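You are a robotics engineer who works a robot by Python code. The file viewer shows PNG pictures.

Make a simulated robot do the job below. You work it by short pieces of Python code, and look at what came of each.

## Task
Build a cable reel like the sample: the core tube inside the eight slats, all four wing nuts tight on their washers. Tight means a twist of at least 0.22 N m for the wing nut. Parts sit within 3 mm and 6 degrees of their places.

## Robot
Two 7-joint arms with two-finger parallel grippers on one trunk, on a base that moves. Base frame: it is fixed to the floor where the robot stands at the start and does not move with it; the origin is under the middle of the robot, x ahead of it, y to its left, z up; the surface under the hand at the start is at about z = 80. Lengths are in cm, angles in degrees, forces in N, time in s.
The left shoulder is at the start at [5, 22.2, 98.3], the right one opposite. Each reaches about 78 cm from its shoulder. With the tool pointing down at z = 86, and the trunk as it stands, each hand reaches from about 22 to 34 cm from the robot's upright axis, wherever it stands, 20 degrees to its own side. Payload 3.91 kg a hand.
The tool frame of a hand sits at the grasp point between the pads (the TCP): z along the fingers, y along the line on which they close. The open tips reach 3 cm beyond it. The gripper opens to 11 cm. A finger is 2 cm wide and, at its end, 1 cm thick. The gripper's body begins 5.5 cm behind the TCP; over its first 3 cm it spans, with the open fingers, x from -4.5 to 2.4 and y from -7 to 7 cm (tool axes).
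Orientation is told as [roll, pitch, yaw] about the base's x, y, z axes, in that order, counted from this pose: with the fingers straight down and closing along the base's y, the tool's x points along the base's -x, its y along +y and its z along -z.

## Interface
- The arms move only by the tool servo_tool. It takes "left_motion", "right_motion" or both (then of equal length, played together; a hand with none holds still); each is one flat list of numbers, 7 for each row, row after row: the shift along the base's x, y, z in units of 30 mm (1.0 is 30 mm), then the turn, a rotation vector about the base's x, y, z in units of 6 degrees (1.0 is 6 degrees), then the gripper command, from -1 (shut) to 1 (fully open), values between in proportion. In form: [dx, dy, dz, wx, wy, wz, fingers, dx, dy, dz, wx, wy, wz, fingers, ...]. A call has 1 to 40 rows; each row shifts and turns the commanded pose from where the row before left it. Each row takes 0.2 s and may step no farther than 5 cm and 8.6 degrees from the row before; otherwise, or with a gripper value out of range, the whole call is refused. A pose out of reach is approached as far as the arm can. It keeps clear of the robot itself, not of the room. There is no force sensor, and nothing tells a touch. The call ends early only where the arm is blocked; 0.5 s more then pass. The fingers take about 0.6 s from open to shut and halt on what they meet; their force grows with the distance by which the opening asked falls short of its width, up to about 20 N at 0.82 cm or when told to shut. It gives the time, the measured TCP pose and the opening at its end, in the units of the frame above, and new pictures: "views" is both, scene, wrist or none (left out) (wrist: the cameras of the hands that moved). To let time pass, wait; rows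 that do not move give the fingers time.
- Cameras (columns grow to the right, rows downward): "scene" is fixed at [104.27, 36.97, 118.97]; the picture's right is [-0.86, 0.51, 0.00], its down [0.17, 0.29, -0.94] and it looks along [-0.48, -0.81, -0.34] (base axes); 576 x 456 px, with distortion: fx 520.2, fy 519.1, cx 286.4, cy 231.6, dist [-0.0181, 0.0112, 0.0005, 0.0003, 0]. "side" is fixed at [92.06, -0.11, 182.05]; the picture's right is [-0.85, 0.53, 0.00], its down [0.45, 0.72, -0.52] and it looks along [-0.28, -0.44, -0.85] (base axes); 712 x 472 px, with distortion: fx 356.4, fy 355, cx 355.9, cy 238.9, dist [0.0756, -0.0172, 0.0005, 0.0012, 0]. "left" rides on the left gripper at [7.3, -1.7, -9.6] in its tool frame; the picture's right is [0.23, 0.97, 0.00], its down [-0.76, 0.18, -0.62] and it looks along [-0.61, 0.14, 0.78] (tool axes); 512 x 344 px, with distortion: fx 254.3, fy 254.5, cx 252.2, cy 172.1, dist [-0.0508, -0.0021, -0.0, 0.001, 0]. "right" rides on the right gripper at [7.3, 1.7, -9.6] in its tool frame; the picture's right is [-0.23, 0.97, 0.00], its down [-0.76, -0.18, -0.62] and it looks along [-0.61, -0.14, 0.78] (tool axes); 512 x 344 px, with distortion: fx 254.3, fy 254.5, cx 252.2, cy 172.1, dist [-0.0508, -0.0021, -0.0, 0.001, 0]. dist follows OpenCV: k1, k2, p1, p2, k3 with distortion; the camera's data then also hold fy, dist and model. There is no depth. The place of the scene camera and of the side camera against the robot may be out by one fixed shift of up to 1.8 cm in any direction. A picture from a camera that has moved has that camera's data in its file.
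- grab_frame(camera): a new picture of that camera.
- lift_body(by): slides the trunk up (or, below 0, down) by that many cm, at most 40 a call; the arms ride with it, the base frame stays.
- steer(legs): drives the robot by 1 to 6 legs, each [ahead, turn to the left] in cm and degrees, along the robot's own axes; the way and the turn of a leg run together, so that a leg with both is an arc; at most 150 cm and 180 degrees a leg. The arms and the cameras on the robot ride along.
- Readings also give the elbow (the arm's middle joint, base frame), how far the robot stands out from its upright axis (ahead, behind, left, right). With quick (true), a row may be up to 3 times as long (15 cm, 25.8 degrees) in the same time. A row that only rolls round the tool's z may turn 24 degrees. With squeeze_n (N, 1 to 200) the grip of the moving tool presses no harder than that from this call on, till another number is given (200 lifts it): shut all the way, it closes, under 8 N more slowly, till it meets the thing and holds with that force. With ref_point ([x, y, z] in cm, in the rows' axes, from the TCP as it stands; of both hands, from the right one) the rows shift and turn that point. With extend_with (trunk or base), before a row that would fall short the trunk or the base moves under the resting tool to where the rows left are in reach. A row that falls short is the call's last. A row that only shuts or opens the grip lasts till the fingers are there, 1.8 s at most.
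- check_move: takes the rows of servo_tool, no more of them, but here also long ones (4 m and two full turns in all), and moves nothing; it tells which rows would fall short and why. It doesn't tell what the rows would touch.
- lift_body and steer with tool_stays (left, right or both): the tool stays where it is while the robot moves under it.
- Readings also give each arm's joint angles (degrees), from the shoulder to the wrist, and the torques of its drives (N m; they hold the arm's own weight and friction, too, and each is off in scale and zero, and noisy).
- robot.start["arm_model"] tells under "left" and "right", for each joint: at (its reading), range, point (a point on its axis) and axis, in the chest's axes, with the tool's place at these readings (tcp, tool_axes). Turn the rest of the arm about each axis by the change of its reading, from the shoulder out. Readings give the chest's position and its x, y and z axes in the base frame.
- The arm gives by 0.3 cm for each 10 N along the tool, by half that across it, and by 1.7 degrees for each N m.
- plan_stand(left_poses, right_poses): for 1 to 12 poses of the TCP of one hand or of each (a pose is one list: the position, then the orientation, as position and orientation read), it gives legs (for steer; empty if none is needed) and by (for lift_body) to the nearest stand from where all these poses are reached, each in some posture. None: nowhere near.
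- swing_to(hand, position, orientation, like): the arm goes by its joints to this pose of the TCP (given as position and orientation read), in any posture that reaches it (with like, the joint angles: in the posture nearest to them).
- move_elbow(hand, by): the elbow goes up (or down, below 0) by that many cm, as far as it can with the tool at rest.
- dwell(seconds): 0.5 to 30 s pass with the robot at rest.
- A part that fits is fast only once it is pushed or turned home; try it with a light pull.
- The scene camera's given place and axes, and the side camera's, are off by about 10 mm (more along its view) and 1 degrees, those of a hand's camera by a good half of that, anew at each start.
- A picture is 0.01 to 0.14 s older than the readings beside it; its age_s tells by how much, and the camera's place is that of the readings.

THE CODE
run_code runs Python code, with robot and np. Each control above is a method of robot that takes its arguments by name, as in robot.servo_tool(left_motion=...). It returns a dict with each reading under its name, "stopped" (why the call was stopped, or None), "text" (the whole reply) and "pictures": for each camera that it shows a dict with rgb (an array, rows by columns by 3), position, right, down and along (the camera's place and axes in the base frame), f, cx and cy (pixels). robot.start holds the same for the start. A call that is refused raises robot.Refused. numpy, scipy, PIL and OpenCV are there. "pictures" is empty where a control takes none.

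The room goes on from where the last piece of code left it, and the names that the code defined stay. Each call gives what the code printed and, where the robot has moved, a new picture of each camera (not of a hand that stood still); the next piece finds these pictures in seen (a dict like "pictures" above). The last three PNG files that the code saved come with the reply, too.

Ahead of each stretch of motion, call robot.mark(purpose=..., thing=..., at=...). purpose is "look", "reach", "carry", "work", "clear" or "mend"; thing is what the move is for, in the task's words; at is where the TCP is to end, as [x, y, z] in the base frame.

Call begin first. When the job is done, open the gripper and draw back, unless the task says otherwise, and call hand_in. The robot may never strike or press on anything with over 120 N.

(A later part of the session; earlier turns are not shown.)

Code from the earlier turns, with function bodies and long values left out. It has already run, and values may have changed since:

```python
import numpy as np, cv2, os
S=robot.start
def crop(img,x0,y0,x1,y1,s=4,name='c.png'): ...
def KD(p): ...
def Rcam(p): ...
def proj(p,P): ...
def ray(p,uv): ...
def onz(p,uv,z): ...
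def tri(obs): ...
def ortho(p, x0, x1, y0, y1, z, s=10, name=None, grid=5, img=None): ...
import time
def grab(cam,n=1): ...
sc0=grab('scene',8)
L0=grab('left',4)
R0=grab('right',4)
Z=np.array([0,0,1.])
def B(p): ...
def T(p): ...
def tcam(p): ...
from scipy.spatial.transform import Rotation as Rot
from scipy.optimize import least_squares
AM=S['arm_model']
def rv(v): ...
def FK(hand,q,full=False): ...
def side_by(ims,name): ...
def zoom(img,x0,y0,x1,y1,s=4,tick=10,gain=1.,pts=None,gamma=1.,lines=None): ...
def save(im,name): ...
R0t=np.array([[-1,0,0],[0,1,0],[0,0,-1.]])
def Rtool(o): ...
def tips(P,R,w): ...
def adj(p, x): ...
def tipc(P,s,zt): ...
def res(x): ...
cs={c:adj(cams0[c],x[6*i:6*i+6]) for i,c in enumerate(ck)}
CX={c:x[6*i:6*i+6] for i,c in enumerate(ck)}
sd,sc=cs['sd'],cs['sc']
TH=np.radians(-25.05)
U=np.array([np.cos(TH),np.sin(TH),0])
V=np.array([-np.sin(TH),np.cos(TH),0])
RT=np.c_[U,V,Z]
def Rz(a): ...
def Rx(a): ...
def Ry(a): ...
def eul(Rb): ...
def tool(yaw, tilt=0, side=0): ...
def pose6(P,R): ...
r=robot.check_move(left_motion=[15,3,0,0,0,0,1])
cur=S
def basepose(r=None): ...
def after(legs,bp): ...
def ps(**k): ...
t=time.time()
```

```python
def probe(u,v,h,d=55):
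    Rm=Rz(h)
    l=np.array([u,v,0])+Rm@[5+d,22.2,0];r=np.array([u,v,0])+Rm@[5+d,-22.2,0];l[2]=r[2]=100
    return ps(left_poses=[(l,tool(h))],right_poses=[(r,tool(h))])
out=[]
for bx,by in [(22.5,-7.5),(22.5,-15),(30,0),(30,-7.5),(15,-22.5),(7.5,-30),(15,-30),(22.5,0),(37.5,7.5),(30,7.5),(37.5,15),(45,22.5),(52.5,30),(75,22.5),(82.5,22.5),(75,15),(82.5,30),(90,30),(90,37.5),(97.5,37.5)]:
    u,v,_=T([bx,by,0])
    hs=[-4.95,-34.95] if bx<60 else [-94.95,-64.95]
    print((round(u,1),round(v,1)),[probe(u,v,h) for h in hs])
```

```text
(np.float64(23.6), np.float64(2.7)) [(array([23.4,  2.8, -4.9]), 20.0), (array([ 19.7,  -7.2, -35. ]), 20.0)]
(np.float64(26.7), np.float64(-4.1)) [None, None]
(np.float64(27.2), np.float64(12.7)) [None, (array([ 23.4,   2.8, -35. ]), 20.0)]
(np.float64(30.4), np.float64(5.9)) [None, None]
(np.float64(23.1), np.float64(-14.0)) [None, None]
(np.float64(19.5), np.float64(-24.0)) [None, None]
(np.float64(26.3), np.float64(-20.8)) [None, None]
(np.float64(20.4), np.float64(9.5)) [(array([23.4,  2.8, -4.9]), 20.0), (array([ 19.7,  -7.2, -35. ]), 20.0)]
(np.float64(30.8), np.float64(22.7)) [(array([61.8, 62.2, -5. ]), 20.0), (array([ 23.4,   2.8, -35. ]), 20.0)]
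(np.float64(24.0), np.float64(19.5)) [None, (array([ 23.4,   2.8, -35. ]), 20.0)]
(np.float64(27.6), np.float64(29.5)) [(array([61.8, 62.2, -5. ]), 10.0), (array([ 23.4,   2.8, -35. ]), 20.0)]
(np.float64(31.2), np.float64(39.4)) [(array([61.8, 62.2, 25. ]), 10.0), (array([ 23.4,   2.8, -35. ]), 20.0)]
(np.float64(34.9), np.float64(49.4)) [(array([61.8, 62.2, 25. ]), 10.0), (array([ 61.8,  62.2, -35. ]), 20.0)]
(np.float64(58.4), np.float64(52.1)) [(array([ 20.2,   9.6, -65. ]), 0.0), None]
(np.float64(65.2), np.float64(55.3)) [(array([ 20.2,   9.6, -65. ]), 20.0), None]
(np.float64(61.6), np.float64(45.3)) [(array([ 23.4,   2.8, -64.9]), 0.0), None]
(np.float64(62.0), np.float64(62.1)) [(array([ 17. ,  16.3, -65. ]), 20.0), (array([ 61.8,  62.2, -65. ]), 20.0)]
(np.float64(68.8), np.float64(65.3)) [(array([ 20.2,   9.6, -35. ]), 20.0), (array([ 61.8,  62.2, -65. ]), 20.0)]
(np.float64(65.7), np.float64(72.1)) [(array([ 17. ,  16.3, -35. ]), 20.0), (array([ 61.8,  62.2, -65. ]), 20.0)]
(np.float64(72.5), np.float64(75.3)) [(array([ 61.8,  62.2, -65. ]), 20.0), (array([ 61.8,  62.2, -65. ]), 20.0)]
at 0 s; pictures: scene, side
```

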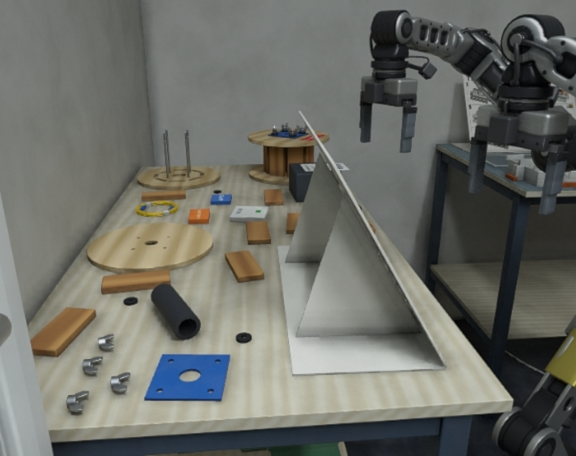

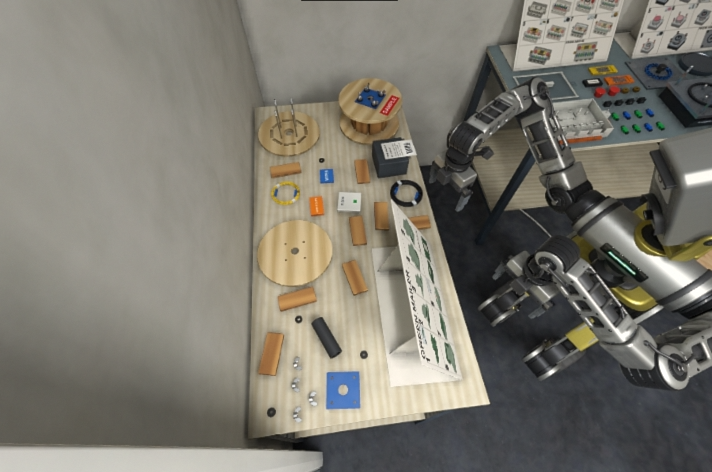

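```python
save(zoom(L0['rgb'],0,0,400,260,3,20,gamma=.7),'a.png')
save(zoom(R0['rgb'],40,0,512,120,3,20,gamma=.7),'b.png')
save(zoom(sc0['rgb'],40,400,576,456,2.5,20,gamma=.6),'c.png')
for a,b in [((269,13),(160,25)),((266,30),(147,64))]:
    X,e=tri([(cs['R'],a),(cs['L'],b)]);print(T(X).round(1),e)
X,e=tri([(sd,(424.5,418)),(cs['L'],(268,98))]);print('shelf',T(X).round(1),e)
```

```text
[ 55.2 -13.1  23.2] [array([ 9.7, 18.7]), array([ -5.5, -23.1])]
[ 57.3 -11.4  44.7] [array([24. , 28.3]), array([-18.6, -38.4])]
shelf [55.6 29.9 28.7] [array([-1.1, -1.1]), array([1.6, 0. ])]
at 0 s; pictures: a.png, b.png, c.png
```

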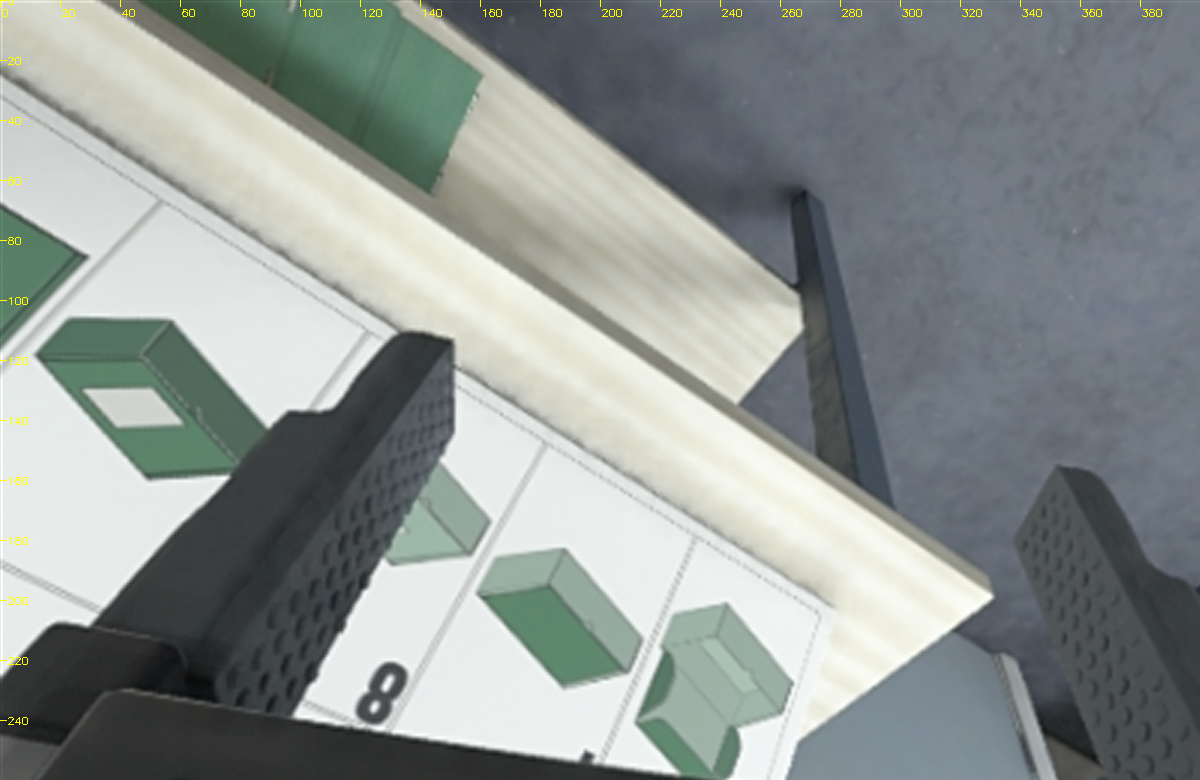

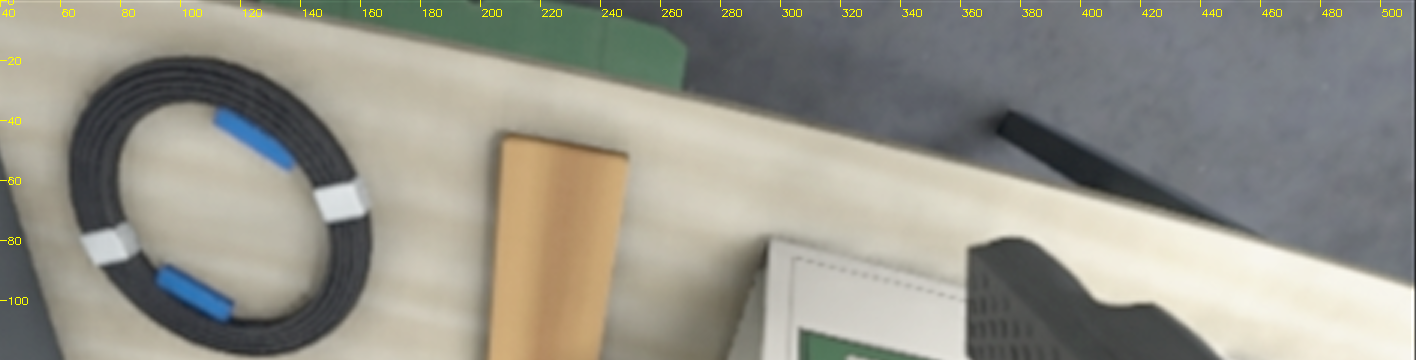

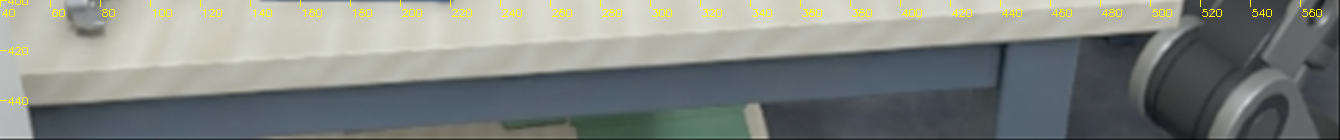

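```python
LOG=[]
def upd(r,show=True):
    global cur
    cur=r;LOG.append({k:v for k,v in r.items() if k!='pictures'})
    if r['stopped']: print('STOPPED',r['stopped'])
    if show: status()
    return r
def chest(r=None):
    r=r or cur
    return T(r['chest position']),RT.T@np.array(r['chest axes']).T
def meas(h,r=None):
    r=r or cur
    return T(r[h+'_position']),RT.T@Rtool(r[h+'_orientation'])
def fkpose(h,r=None):
    r=r or cur;c,Rc=chest(r);P,R=FK(h,r[h+'_joint angles']);return c+Rc@P,Rc@R
def status():
    print('t',cur['clock'],'base',basepose().round(2),'chest z',cur['chest position'][2],cur['trunk travel left (down, up)'],'out',cur['stands out'])
    for h in('left','right'):
        P,R=meas(h);Pf,Rf=fkpose(h)
        print(' ',h[0],P.round(2),'z',R[:,2].round(3),'y',R[:,1].round(3),'w',cur[h+'_width'],'q',cur[h+'_joint angles'],'el',T(cur[h+'_elbow']).round(1),'fk-',(Pf-P).round(2))
robot.mark(purpose='reach',thing='slat at the back left',at=[39.6,-7.9,120.4])
r=upd(robot.lift_body(by=21));print(r['text'])
```

```text
t 3.1 base [-0.2   0.04 25.05] chest z 119.26 [-43.5, 4.7] out [44.1, 29.3, 29.3, 53.1]
  l [ 39.21   9.7  120.52] z [ 0.  0. -1.] y [-0.425  0.905  0.   ] w 11.0 q [103.9, -5.6, -66.5, 70.7, 96.7, -115.1, 80.7] el [ 22.9  30.3 127. ] fk- [-0.08  0.08  0.01]
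  r [ 48.98 -22.09 122.41] z [-0.001  0.002 -1.   ] y [-0.423  0.906  0.002] w 10.99 q [-0.1, 125.5, 13.9, 97.5, 127.3, -96.7, 14.3] el [ 26.  -39.3 137. ] fk- [-0.09  0.14  0.08]
clock: 3.1
left_position: [39.63, -7.82, 120.52]
left_orientation: [0.0, 0.0, 0.1]
left_width: 11.0
left_joint angles: [103.9, -5.6, -66.5, 70.7, 96.7, -115.1, 80.7]
left_joint torques: [13.06, 0.82, 5.97, -0.63, -0.03, -0.11, -0.14]
left_elbow: [33.54, 17.79, 127.05]
right_position: [35.02, -40.75, 122.41]
right_orientation: [0.1, 0.0, 0.0]
right_width: 10.99
right_joint angles: [-0.1, 125.5, 13.9, 97.5, 127.3, -96.7, 14.3]
right_joint torques: [4.79, 9.84, 4.2, -2.24, 0.21, 0.0, -0.01]
right_elbow: [6.97, -46.6, 137.03]
trunk travel left (down, up): [-43.5, 4.7]
robot x, y, heading: [-0.17, 0.12, 0.0]
stands out: [44.1, 29.3, 29.3, 53.1]
chest position: [0.05, 0.11, 119.26]
chest axes: [[1.0, 0.0, 0.0], [0.0, 1.0, 0.0], [0.0, 0.0, 1.0]]
at 3 s; pictures: scene, right, left, side
```

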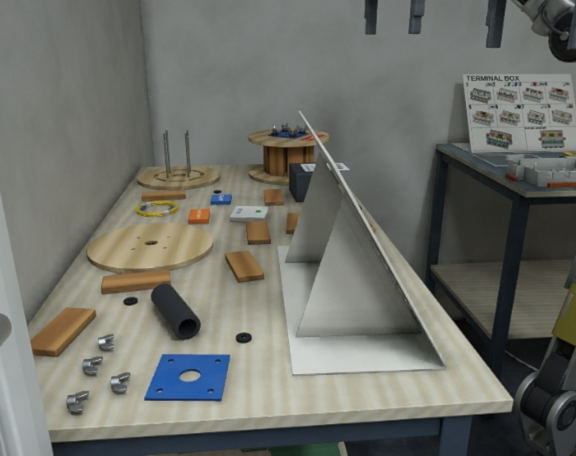

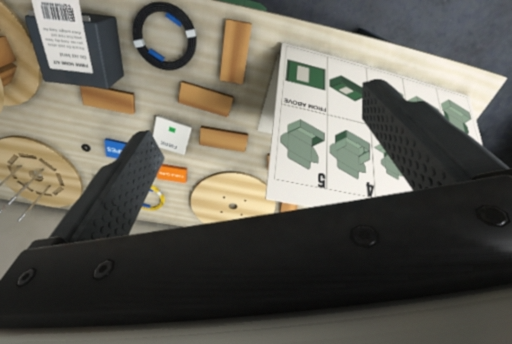

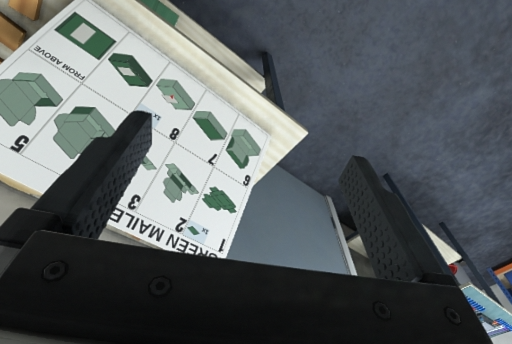

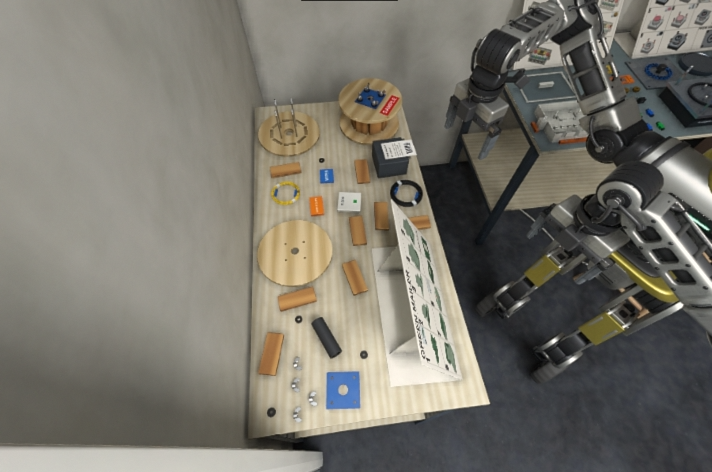

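```python
sd1=adj(grab('side',4),CX['sd']);R1=grab('right',4)
o=ortho(sd1,-60,50,-60,45,80,9,'a.png',10,img=(255*(sd1['rgb']/255.)**.7).astype(np.uint8))
save(zoom(R1['rgb'],0,0,260,240,5,20)[::-1,::-1].copy(),'b.png')
save(zoom(sd1['rgb'],460,120,712,400,4.5,20,gamma=.7),'c.png')
```

```text
at 3 s; pictures: a.png, b.png, c.png
```

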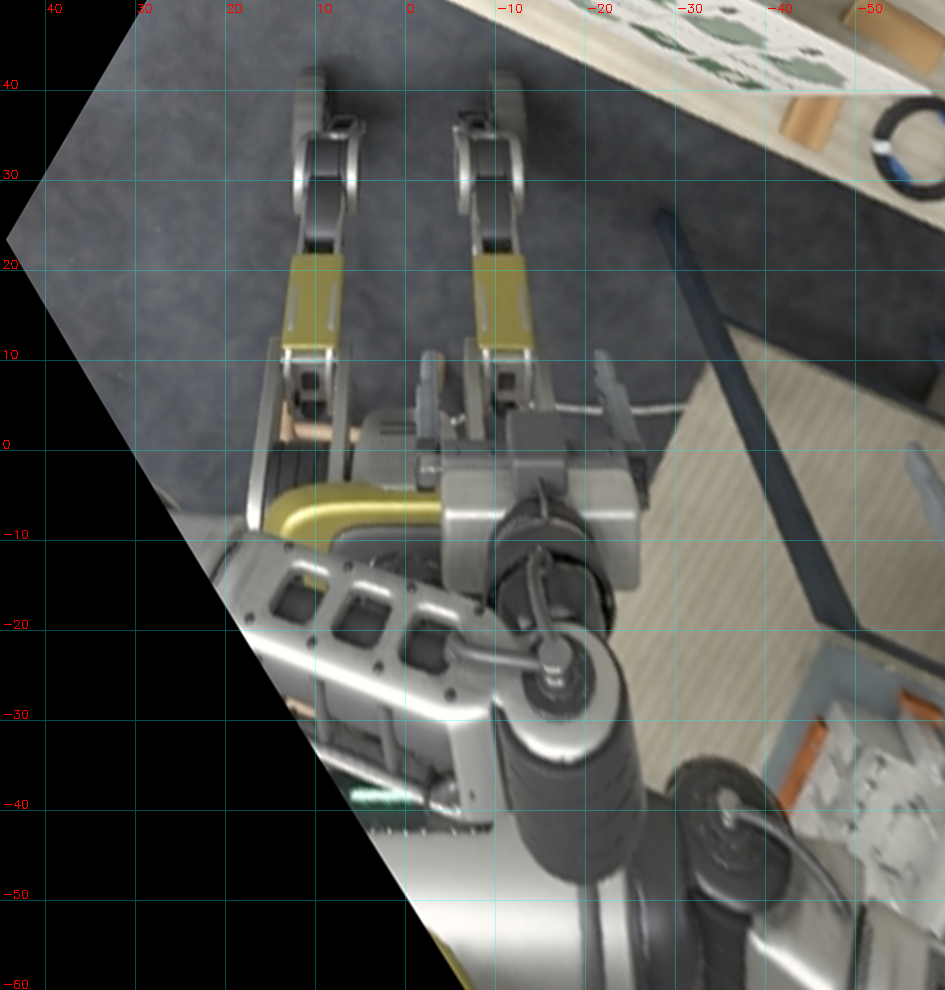

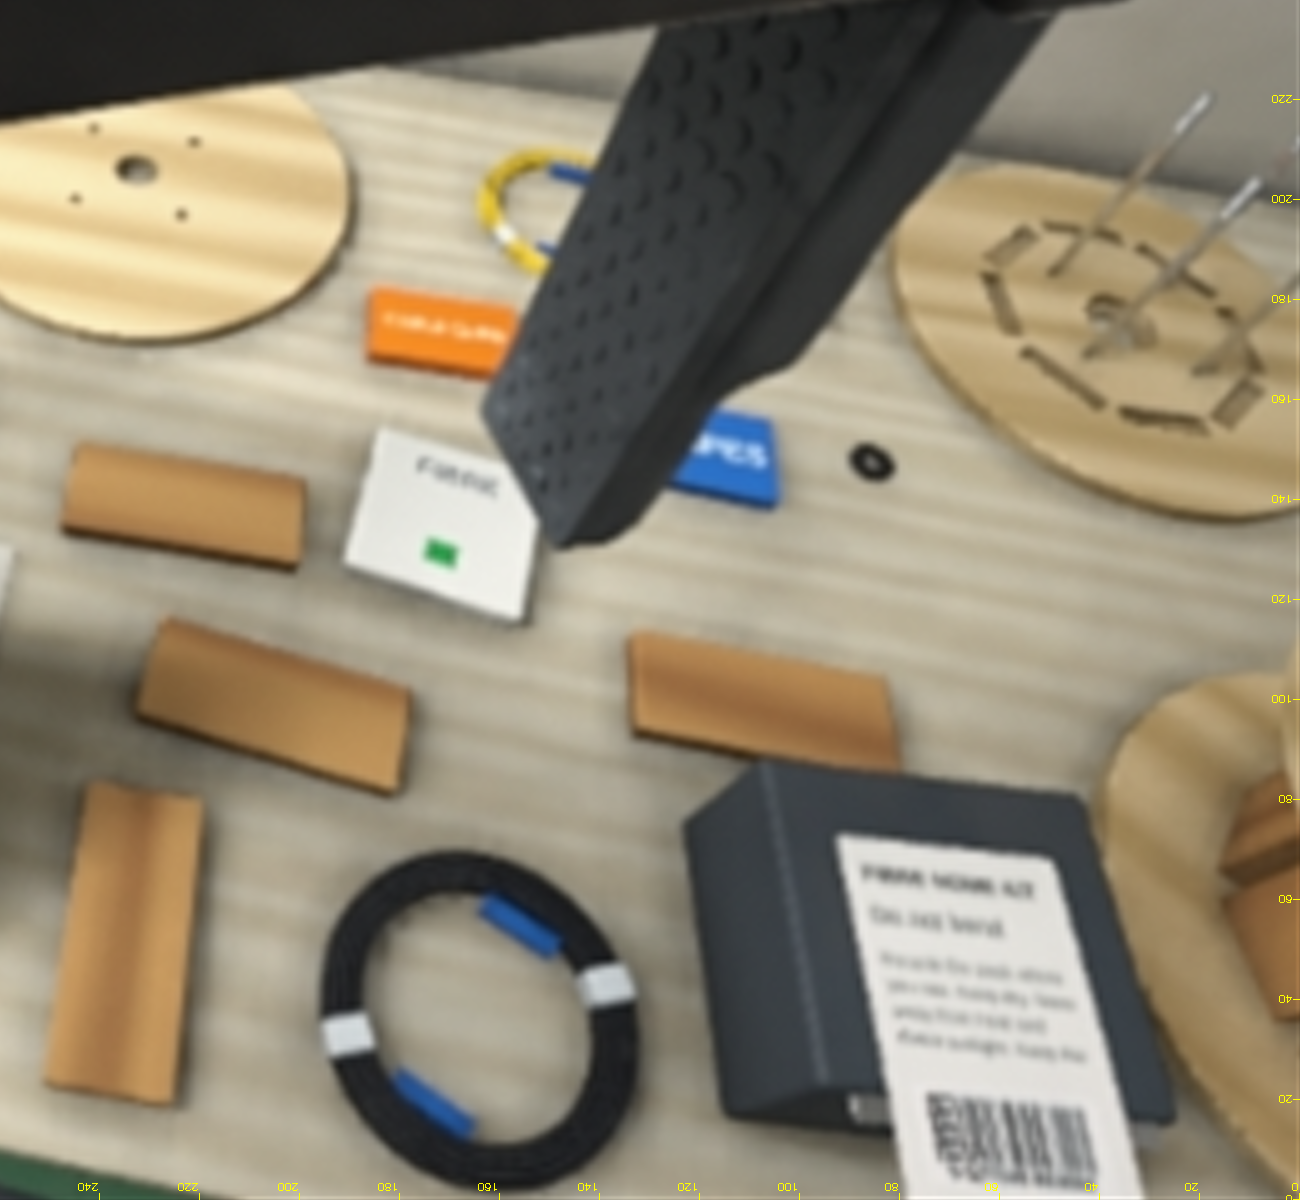

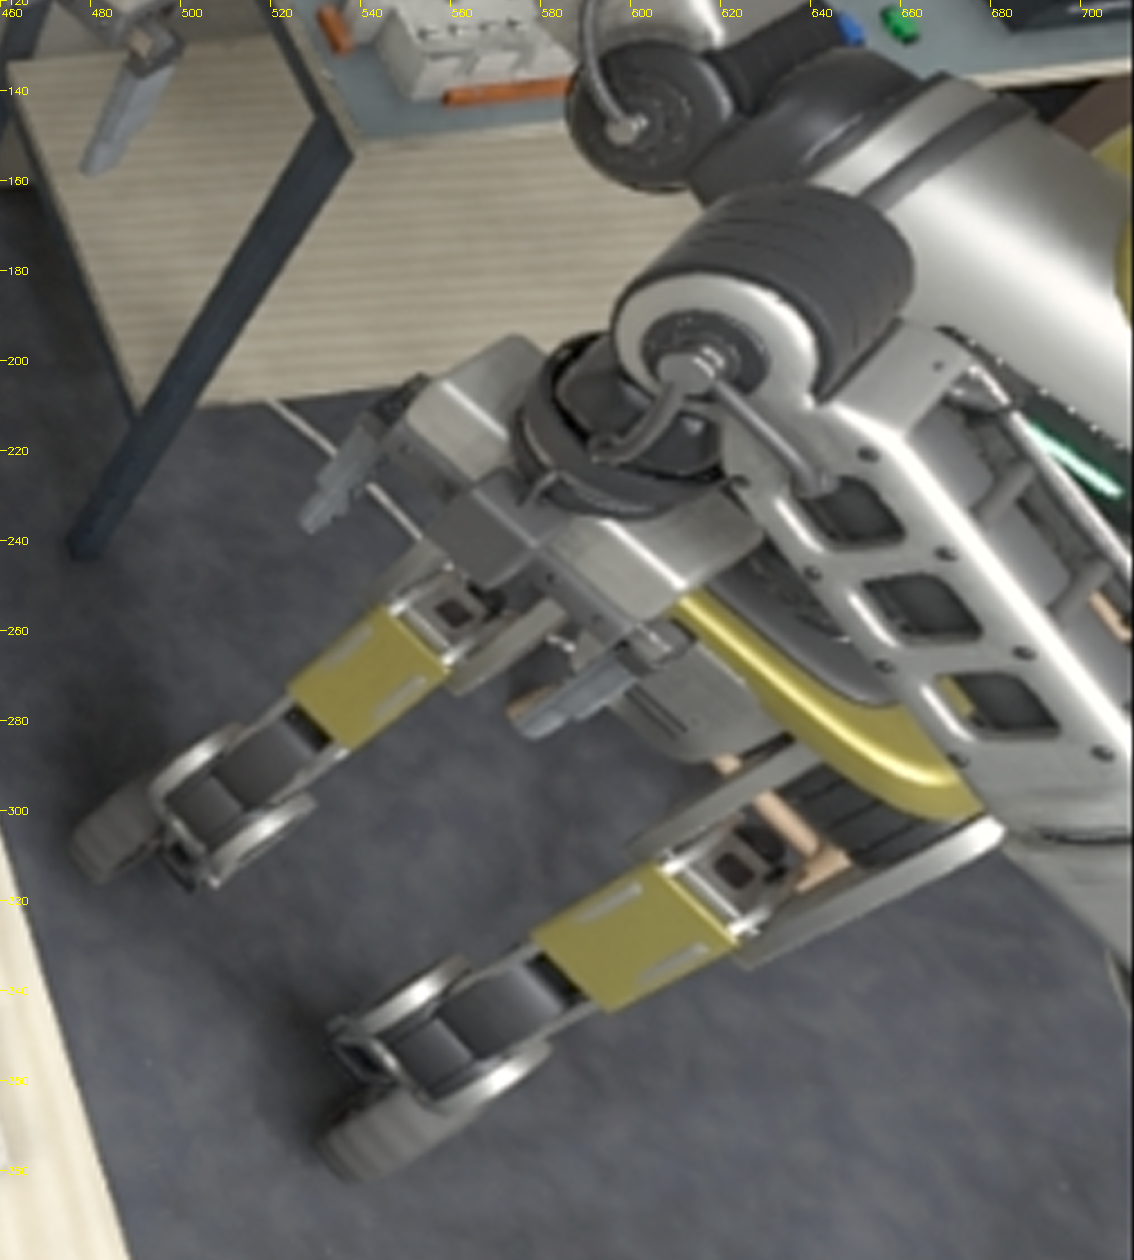

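```python
sc1=adj(grab('scene',4),CX['sc'])
side_by([zoom(sc0['rgb'],476,280,576,456,5,20,gamma=.6),zoom(sc1['rgb'],476,280,576,456,5,20,gamma=.6)],'a.png')
# left side-plate centre of the right knee, on planes y=const
for nm,c,uv in [('sd0',sd,(505,314)),('sd1',sd1,(518,307))]:
    d=ray(c,uv)[0];o=c['position']
    print(nm,[(y,(o+d*(y-o[1])/d[1]).round(1)) for y in(-8,-9,-10)])
```

```text
sd0 [(-8, array([21.2, -8. , 53. ])), (-9, array([12. , -9. , 36.3])), (-10, array([  2.9, -10. ,  19.6]))]
sd1 [(-8, array([ 9.8, -8. , 43.8])), (-9, array([-0.8, -9. , 26. ])), (-10, array([-11.4, -10. ,   8.1]))]
at 3 s; pictures: a.png
```

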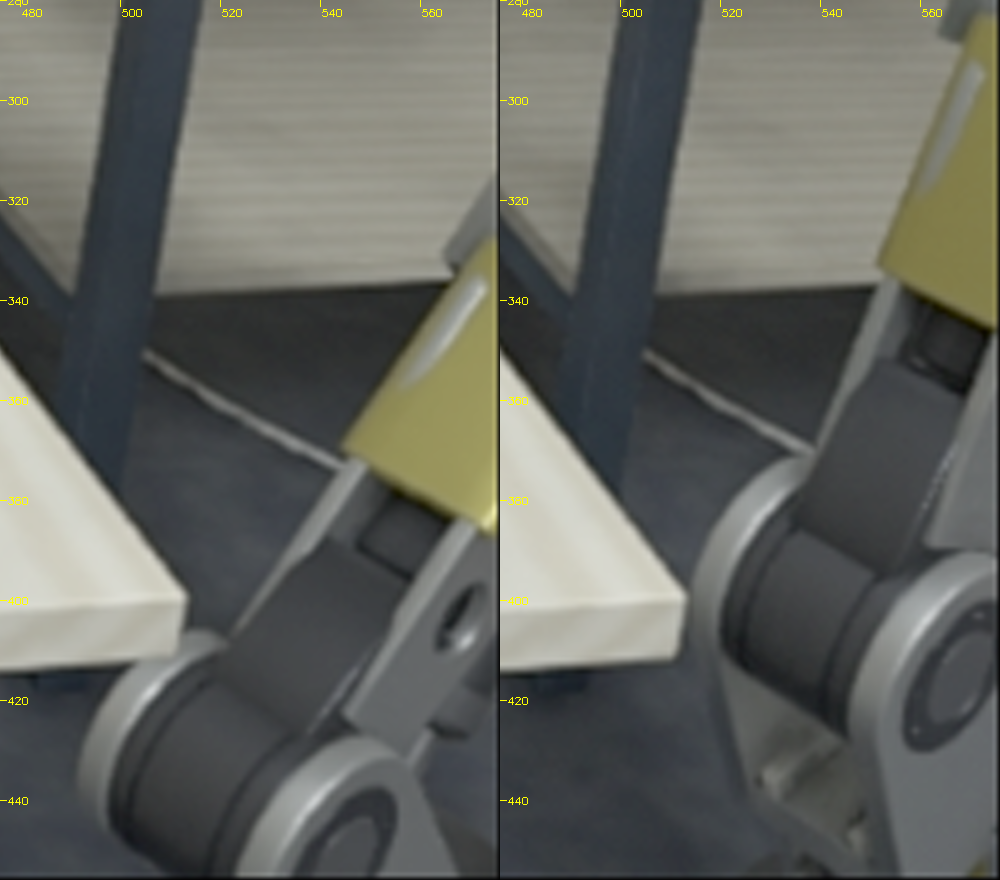

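```python
for a,b,c1,c2 in [((527,442),(497,304),sc,sd),((547,409),(511,298),sc1,sd1),((551.5,333),(523.5,273.5),sc1,sd1)]:
    X,e=tri([(c1,a),(c2,b)]);print(X.round(1),e)
def IK(h,P,R,c,Rc,q0,elb=None,w=.02):
    # P,R world(table); c,Rc chest; elb: preferred elbow direction (world)
    Pl=Rc.T@(P-c);Rl=Rc.T@R;rg=np.array(AM[h]['range'])
    def f(q):
        p,r,pts,_=FK(h,q,True)
        e=list(p-Pl)+list(Rot.from_matrix(r@Rl.T).as_rotvec()*20)
        if elb is None: e+=list((q-q0)*.0005)
        else:
            s,el,wr=pts[1],pts[3],pts[5];a=(wr-s)/np.linalg.norm(wr-s);d=el-s;d=d-a*(d@a);d/=np.linalg.norm(d)
            t=Rc.T@np.array(elb,float);t=t-a*(t@a);t/=np.linalg.norm(t);e+=list((d-t)*w*10)
        return np.array(e)
    s=least_squares(f,np.clip(q0,rg[:,0]+.1,rg[:,1]-.1),bounds=(rg[:,0],rg[:,1]),x_scale=30,max_nfev=60)
    p,r,pts,_=FK(h,s.x,True)
    return s.x,np.linalg.norm(s.fun[:6]),pts@Rc.T+c
def stance(u,v,h,z): return np.array([u,v,z]),Rz(h)
# obstacles as point clouds
def boxpts(c,sz,yaw=0,st=1.5):
    g=[np.linspace(-s/2,s/2,max(2,int(s/st)+1)) for s in sz];X=np.stack(np.meshgrid(*g),-1).reshape(-1,3)
    return X@Rz(yaw).T+c
sg=[]
for a in np.linspace(0,1,30):
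    for b in np.linspace(0,1,22):
        lo=np.array([52.0,-16.7,80.3])*(1-a)+np.array([52.9,25.4,80.3])*a;hi=np.array([66.5,-16.7,106.5])*(1-a)+np.array([67.6,25.2,106.5])*a
        sg.append(lo*(1-b)+hi*b)
SIGN=np.array(sg)
def segd(X,a,b):
    t=np.clip((X-a)@(b-a)/((b-a)@(b-a)),0,1);return np.linalg.norm(X-a-t[:,None]*(b-a),axis=1).min()
def armclear(pts,X=None):
    X=SIGN if X is None else X
    return round(min(segd(X,pts[1],pts[3]),segd(X,pts[3],pts[5]),segd(X,pts[5],pts[6]))-5.5,1)
QL=np.array([70,60,-60,60,60,-60,0.]);QR=np.array([70,60,-60,60,60,-60,0.])
for st in [(24,2,-65,119.3),(27,2,-70,119.3),(29,2,-70,119.3),(29,2,-70,116)]:
    c,Rc=stance(*st)
    for tl in (15,30,45):
        for elb in ([0,0,1],[0,1,1],[0,-1,1]):
            best=None
            for q0 in ([20,90,-90,60,0,-60,0],[20,90,0,60,90,-60,0],[20,120,90,60,0,60,0],[60,90,60,60,90,-60,0],[-30,100,90,40,0,60,0]):
                q,e,pts=IK('left',np.array([102,9.5,82.8]),tool(78,tl),c,Rc,np.array(q0,float),elb)
                sc_=e*10-armclear(pts)
                if best is None or sc_<best[0]: best=(sc_,q,e,pts)
            _,q,e,pts=best
            print(st,tl,elb,q.round(0),round(e,2),pts[3].round(0),armclear(pts))
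```

```text
[ 11.2 -14.1  35.1] [array([ 0.9, -0. ]), array([-0.5, -0.1])]
[ 10.1 -12.1  45. ] [array([ 0.3, -0. ]), array([-0.2, -0. ])]
[  9.2 -15.1  61.7] [array([-0.5,  0.1]), array([0.3, 0. ])]
(24, 2, -65, 119.3) 15 [0, 0, 1] [  77.   67. -147.   29.  -42.   58.  -84.] 0.0 [ 76.   8. 115.] 4.0
(24, 2, -65, 119.3) 15 [0, 1, 1] [  63.   71. -110.   29.  -68.   64.  -80.] 0.0 [ 75.  10. 114.] 3.0
(24, 2, -65, 119.3) 15 [0, -1, 1] [  77.   67. -147.   29.  138.  -58.   96.] 0.01 [ 76.   8. 115.] 4.0
(24, 2, -65, 119.3) 30 [0, 0, 1] [  74.   62. -147.   28.  122.  -62.  109.] 0.0 [ 75.   5. 114.] 3.1
(24, 2, -65, 119.3) 30 [0, 1, 1] [  63.   66. -110.   28.   95.  -68.  112.] 0.0 [ 75.   7. 112.] 2.1
(24, 2, -65, 119.3) 30 [0, -1, 1] [  74.   62. -147.   28.  122.  -62.  109.] 0.01 [ 75.   5. 114.] 3.1
(24, 2, -65, 119.3) 45 [0, 0, 1] [ 61.  45. 147.  11.   9.  68. -75.] 0.03 [ 73.   1. 108.] -1.7
(24, 2, -65, 119.3) 45 [0, 1, 1] [ 52.  45.  66.   8. -82. -74. 102.] 0.01 [ 73.   2. 108.] -2.0
(24, 2, -65, 119.3) 45 [0, -1, 1] [ 60.  45. 147.  10.   9.  68. -75.] 0.01 [ 73.   1. 108.] -1.8
(27, 2, -70, 119.3) 15 [0, 0, 1] [  95.   86. -147.   51.  -69.   56.  -70.] 0.0 [ 79.  12. 118.] 6.4
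(27, 2, -70, 119.3) 15 [0, 1, 1] [  56.   87. -102.   51.  -75.   59.  -69.] 0.0 [ 78.  13. 117.] 5.9
(27, 2, -70, 119.3) 15 [0, -1, 1] [  95.   86. -147.   51.  -69.   56.  -70.] 0.01 [ 79.  12. 118.] 6.4
(27, 2, -70, 119.3) 30 [0, 0, 1] [  89.   79. -147.   52.  -79.   60.  -57.] 0.0 [ 79.   8. 117.] 6.2
(27, 2, -70, 119.3) 30 [0, 1, 1] [  60.   82. -107.   52.  -92.   66.  -56.] 0.0 [ 79.  10. 116.] 5.2
(27, 2, -70, 119.3) 30 [0, -1, 1] [  89.   79. -147.   52.  101.  -60.  123.] 0.0 [ 79.   8. 117.] 6.2
(27, 2, -70, 119.3) 45 [0, 0, 1] [  79.   70. -147.   47.   97.  -66.  131.] 0.0 [ 79.   4. 116.] 5.0
(27, 2, -70, 119.3) 45 [0, 1, 1] [  54.   75. -100.   47. -105.   76.  -49.] 0.0 [ 79.   7. 113.] 3.5
(27, 2, -70, 119.3) 45 [0, -1, 1] [  79.   70. -147.   47.   97.  -66.  131.] 0.0 [ 79.   4. 116.] 5.0
(29, 2, -70, 119.3) 15 [0, 0, 1] [-64. 112. -24.  60. -24.  39. -83.] 0.0 [ 81.   5. 122.] 8.8
(29, 2, -70, 119.3) 15 [0, 1, 1] [ 34.  91. -81.  60. -78.  57. -63.] 0.0 [ 80.  14. 118.] 6.8
(29, 2, -70, 119.3) 15 [0, -1, 1] [-66. 114. -26.  60. -19.  38. -86.] 0.01 [ 81.   4. 122.] 8.8
(29, 2, -70, 119.3) 30 [0, 0, 1] [  95.   84. -147.   60.  -89.   63.  -50.] 0.0 [ 81.  11. 118.] 6.6
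(29, 2, -70, 119.3) 30 [0, 1, 1] [  67.   86. -113.   60.  -95.   66.  -50.] 0.0 [ 80.  12. 117.] 6.0
(29, 2, -70, 119.3) 30 [0, -1, 1] [  95.   84. -147.   60.  -89.   63.  -50.] 0.0 [ 81.  11. 118.] 6.6
(29, 2, -70, 119.3) 45 [0, 0, 1] [  85.   74. -147.   56.  -90.   69.  -42.] 0.0 [ 81.   6. 117.] 6.0
(29, 2, -70, 119.3) 45 [0, 1, 1] [  55.   79. -101.   56. -106.   77.  -44.] 0.0 [ 81.   9. 114.] 4.6
(29, 2, -70, 119.3) 45 [0, -1, 1] [  85.   74. -147.   56.   90.  -69.  138.] 0.0 [ 81.   6. 117.] 6.0
(29, 2, -70, 116) 15 [0, 0, 1] [-52. 115. -35.  65. 157. -40.  96.] 0.0 [ 81.   5. 122.] 6.8
(29, 2, -70, 116) 15 [0, 1, 1] [ 19.  97. -66.  65. 104. -59. 117.] 0.0 [ 80.  15. 118.] 5.0
(29, 2, -70, 116) 15 [0, -1, 1] [-56. 117. -36.  65. 164. -39.  92.] 0.0 [ 81.   4. 122.] 6.8
(29, 2, -70, 116) 30 [0, 0, 1] [-62. 118. -25.  65. 134. -44. 119.] 0.0 [ 81.   2. 121.] 6.4
(29, 2, -70, 116) 30 [0, 1, 1] [-34.  94. -12.  65.  88. -68. 130.] 0.0 [ 80.  13. 116.] 4.3
(29, 2, -70, 116) 30 [0, -1, 1] [-64. 121. -28.  65. -38.  42. -65.] 0.0 [ 81.   1. 121.] 6.4
(29, 2, -70, 116) 45 [0, 0, 1] [ 96.  44. 147.  62. 157. -43. 117.] 0.0 [ 79.  -7. 117.] 4.3
(29, 2, -70, 116) 45 [0, 1, 1] [ 96.  44. 147.  62. 157. -43. 117.] 0.0 [ 79.  -7. 117.] 4.3
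(29, 2, -70, 116) 45 [0, -1, 1] [ 94.  42. 144.  62. 164. -42. 114.] 0.0 [ 78.  -8. 116.] 3.9
at 3 s; pictures: none, as the robot has not moved
```

```python
legs=[[12,0],[16,-90]]
print(after(legs,basepose()))
robot.mark(purpose='reach',thing='slat at the back left',at=list(B([33.8,-39,120.5]).round(1)))
t0=cur['clock']
r=upd(robot.steer(legs=legs));print(r['text'])
```

```text
[ 24.20706889   0.20263465 -64.95      ]
t 8.2 base [ 24.37   0.69 -63.75] chest z 119.27 [-43.4, 4.8] out [44.1, 29.3, 29.3, 53.1]
  l [ 34.69 -38.6  120.58] z [ 0.001 -0.002 -1.   ] y [ 0.898  0.441 -0.   ] w 11.0 q [103.9, -5.7, -66.5, 70.5, 96.6, -115.1, 80.6] el [ 54.6 -21.9 126.9] fk- [-0.03 -0.01 -0.06]
  r [  3.13 -49.03 122.49] z [ 0.  0. -1.] y [0.898 0.441 0.   ] w 10.99 q [0.0, 125.5, 14.0, 97.5, 127.3, -96.7, 14.3] el [-14.1 -26.2 137.1] fk- [0.03 0.13 0.09]
clock: 8.2
left_position: [15.08, -49.66, 120.58]
left_orientation: [0.0, -0.1, -88.9]
left_width: 11.0
left_joint angles: [103.9, -5.7, -66.5, 70.5, 96.6, -115.1, 80.6]
left_joint torques: [12.3, 1.69, 5.97, 0.04, -0.04, 0.0, -0.1]
left_elbow: [40.18, -42.96, 126.9]
right_position: [-17.92, -45.74, 122.49]
right_orientation: [0.0, 0.0, -88.9]
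right_width: 10.99
right_joint angles: [0.0, 125.5, 14.0, 97.5, 127.3, -96.7, 14.3]
right_joint torques: [4.72, 9.94, 3.89, -1.89, 0.15, 0.07, 0.01]
right_elbow: [-23.91, -17.75, 137.11]
trunk travel left (down, up): [-43.4, 4.8]
robot x, y, heading: [22.37, -9.69, -88.8]
stands out: [44.1, 29.3, 29.3, 53.1]
chest position: [22.16, -9.92, 119.27]
chest axes: [[0.0188, -0.9998, -0.0004], [0.9998, 0.0188, 0.0], [0.0, -0.0004, 1.0]]
at 8 s; pictures: scene, right, left, side
```

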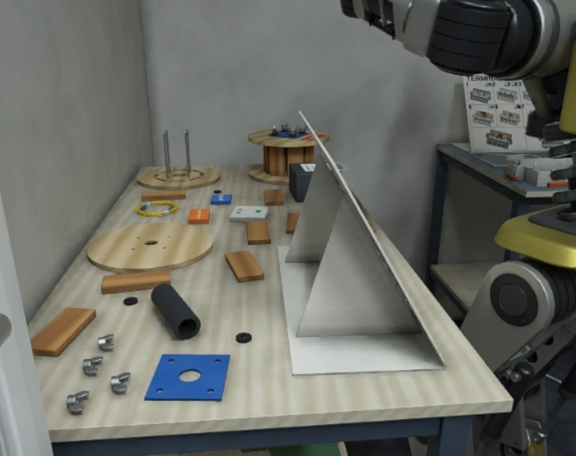

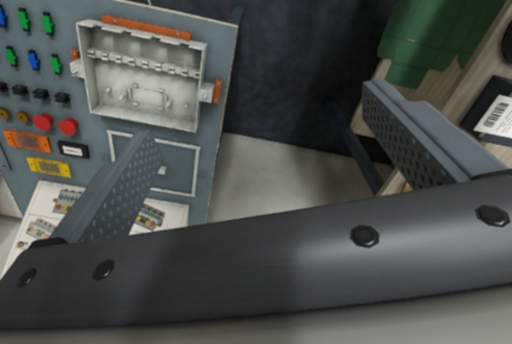

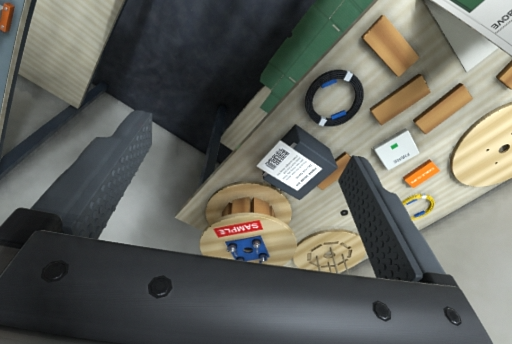

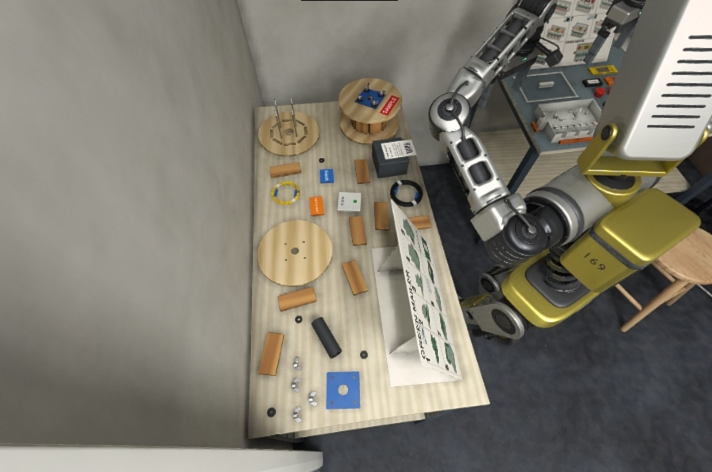

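```python
def wrist(h,n=3):
    p=grab(h,n);p=tcam(p);p['hand']=h;p['reading']={k:v for k,v in cur.items() if k!='pictures'};return p
def wadj(p): return adj(p,CX['L' if p['hand']=='left' else 'R'])
L2=wrist('left');R2=wrist('right')
a=ortho(wadj(L2),20,70,-90,0,29.5,10,None,5);b=ortho(wadj(R2),20,70,-90,0,29.5,10,None,5)
save(np.vstack([a,b]),'a.png')
sc2=tcam(adj(grab('scene',3),CX['sc']));sd2=tcam(adj(grab('side',3),CX['sd']))
save(zoom(sc2['rgb'],400,0,576,456,3,20,gamma=.7),'b.png')
save(zoom(sd2['rgb'],420,150,712,400,4.5,20,gamma=.7),'c.png')
sdT=tcam(sd);scT=tcam(sc)
```

```text
at 8 s; pictures: a.png, b.png, c.png
```

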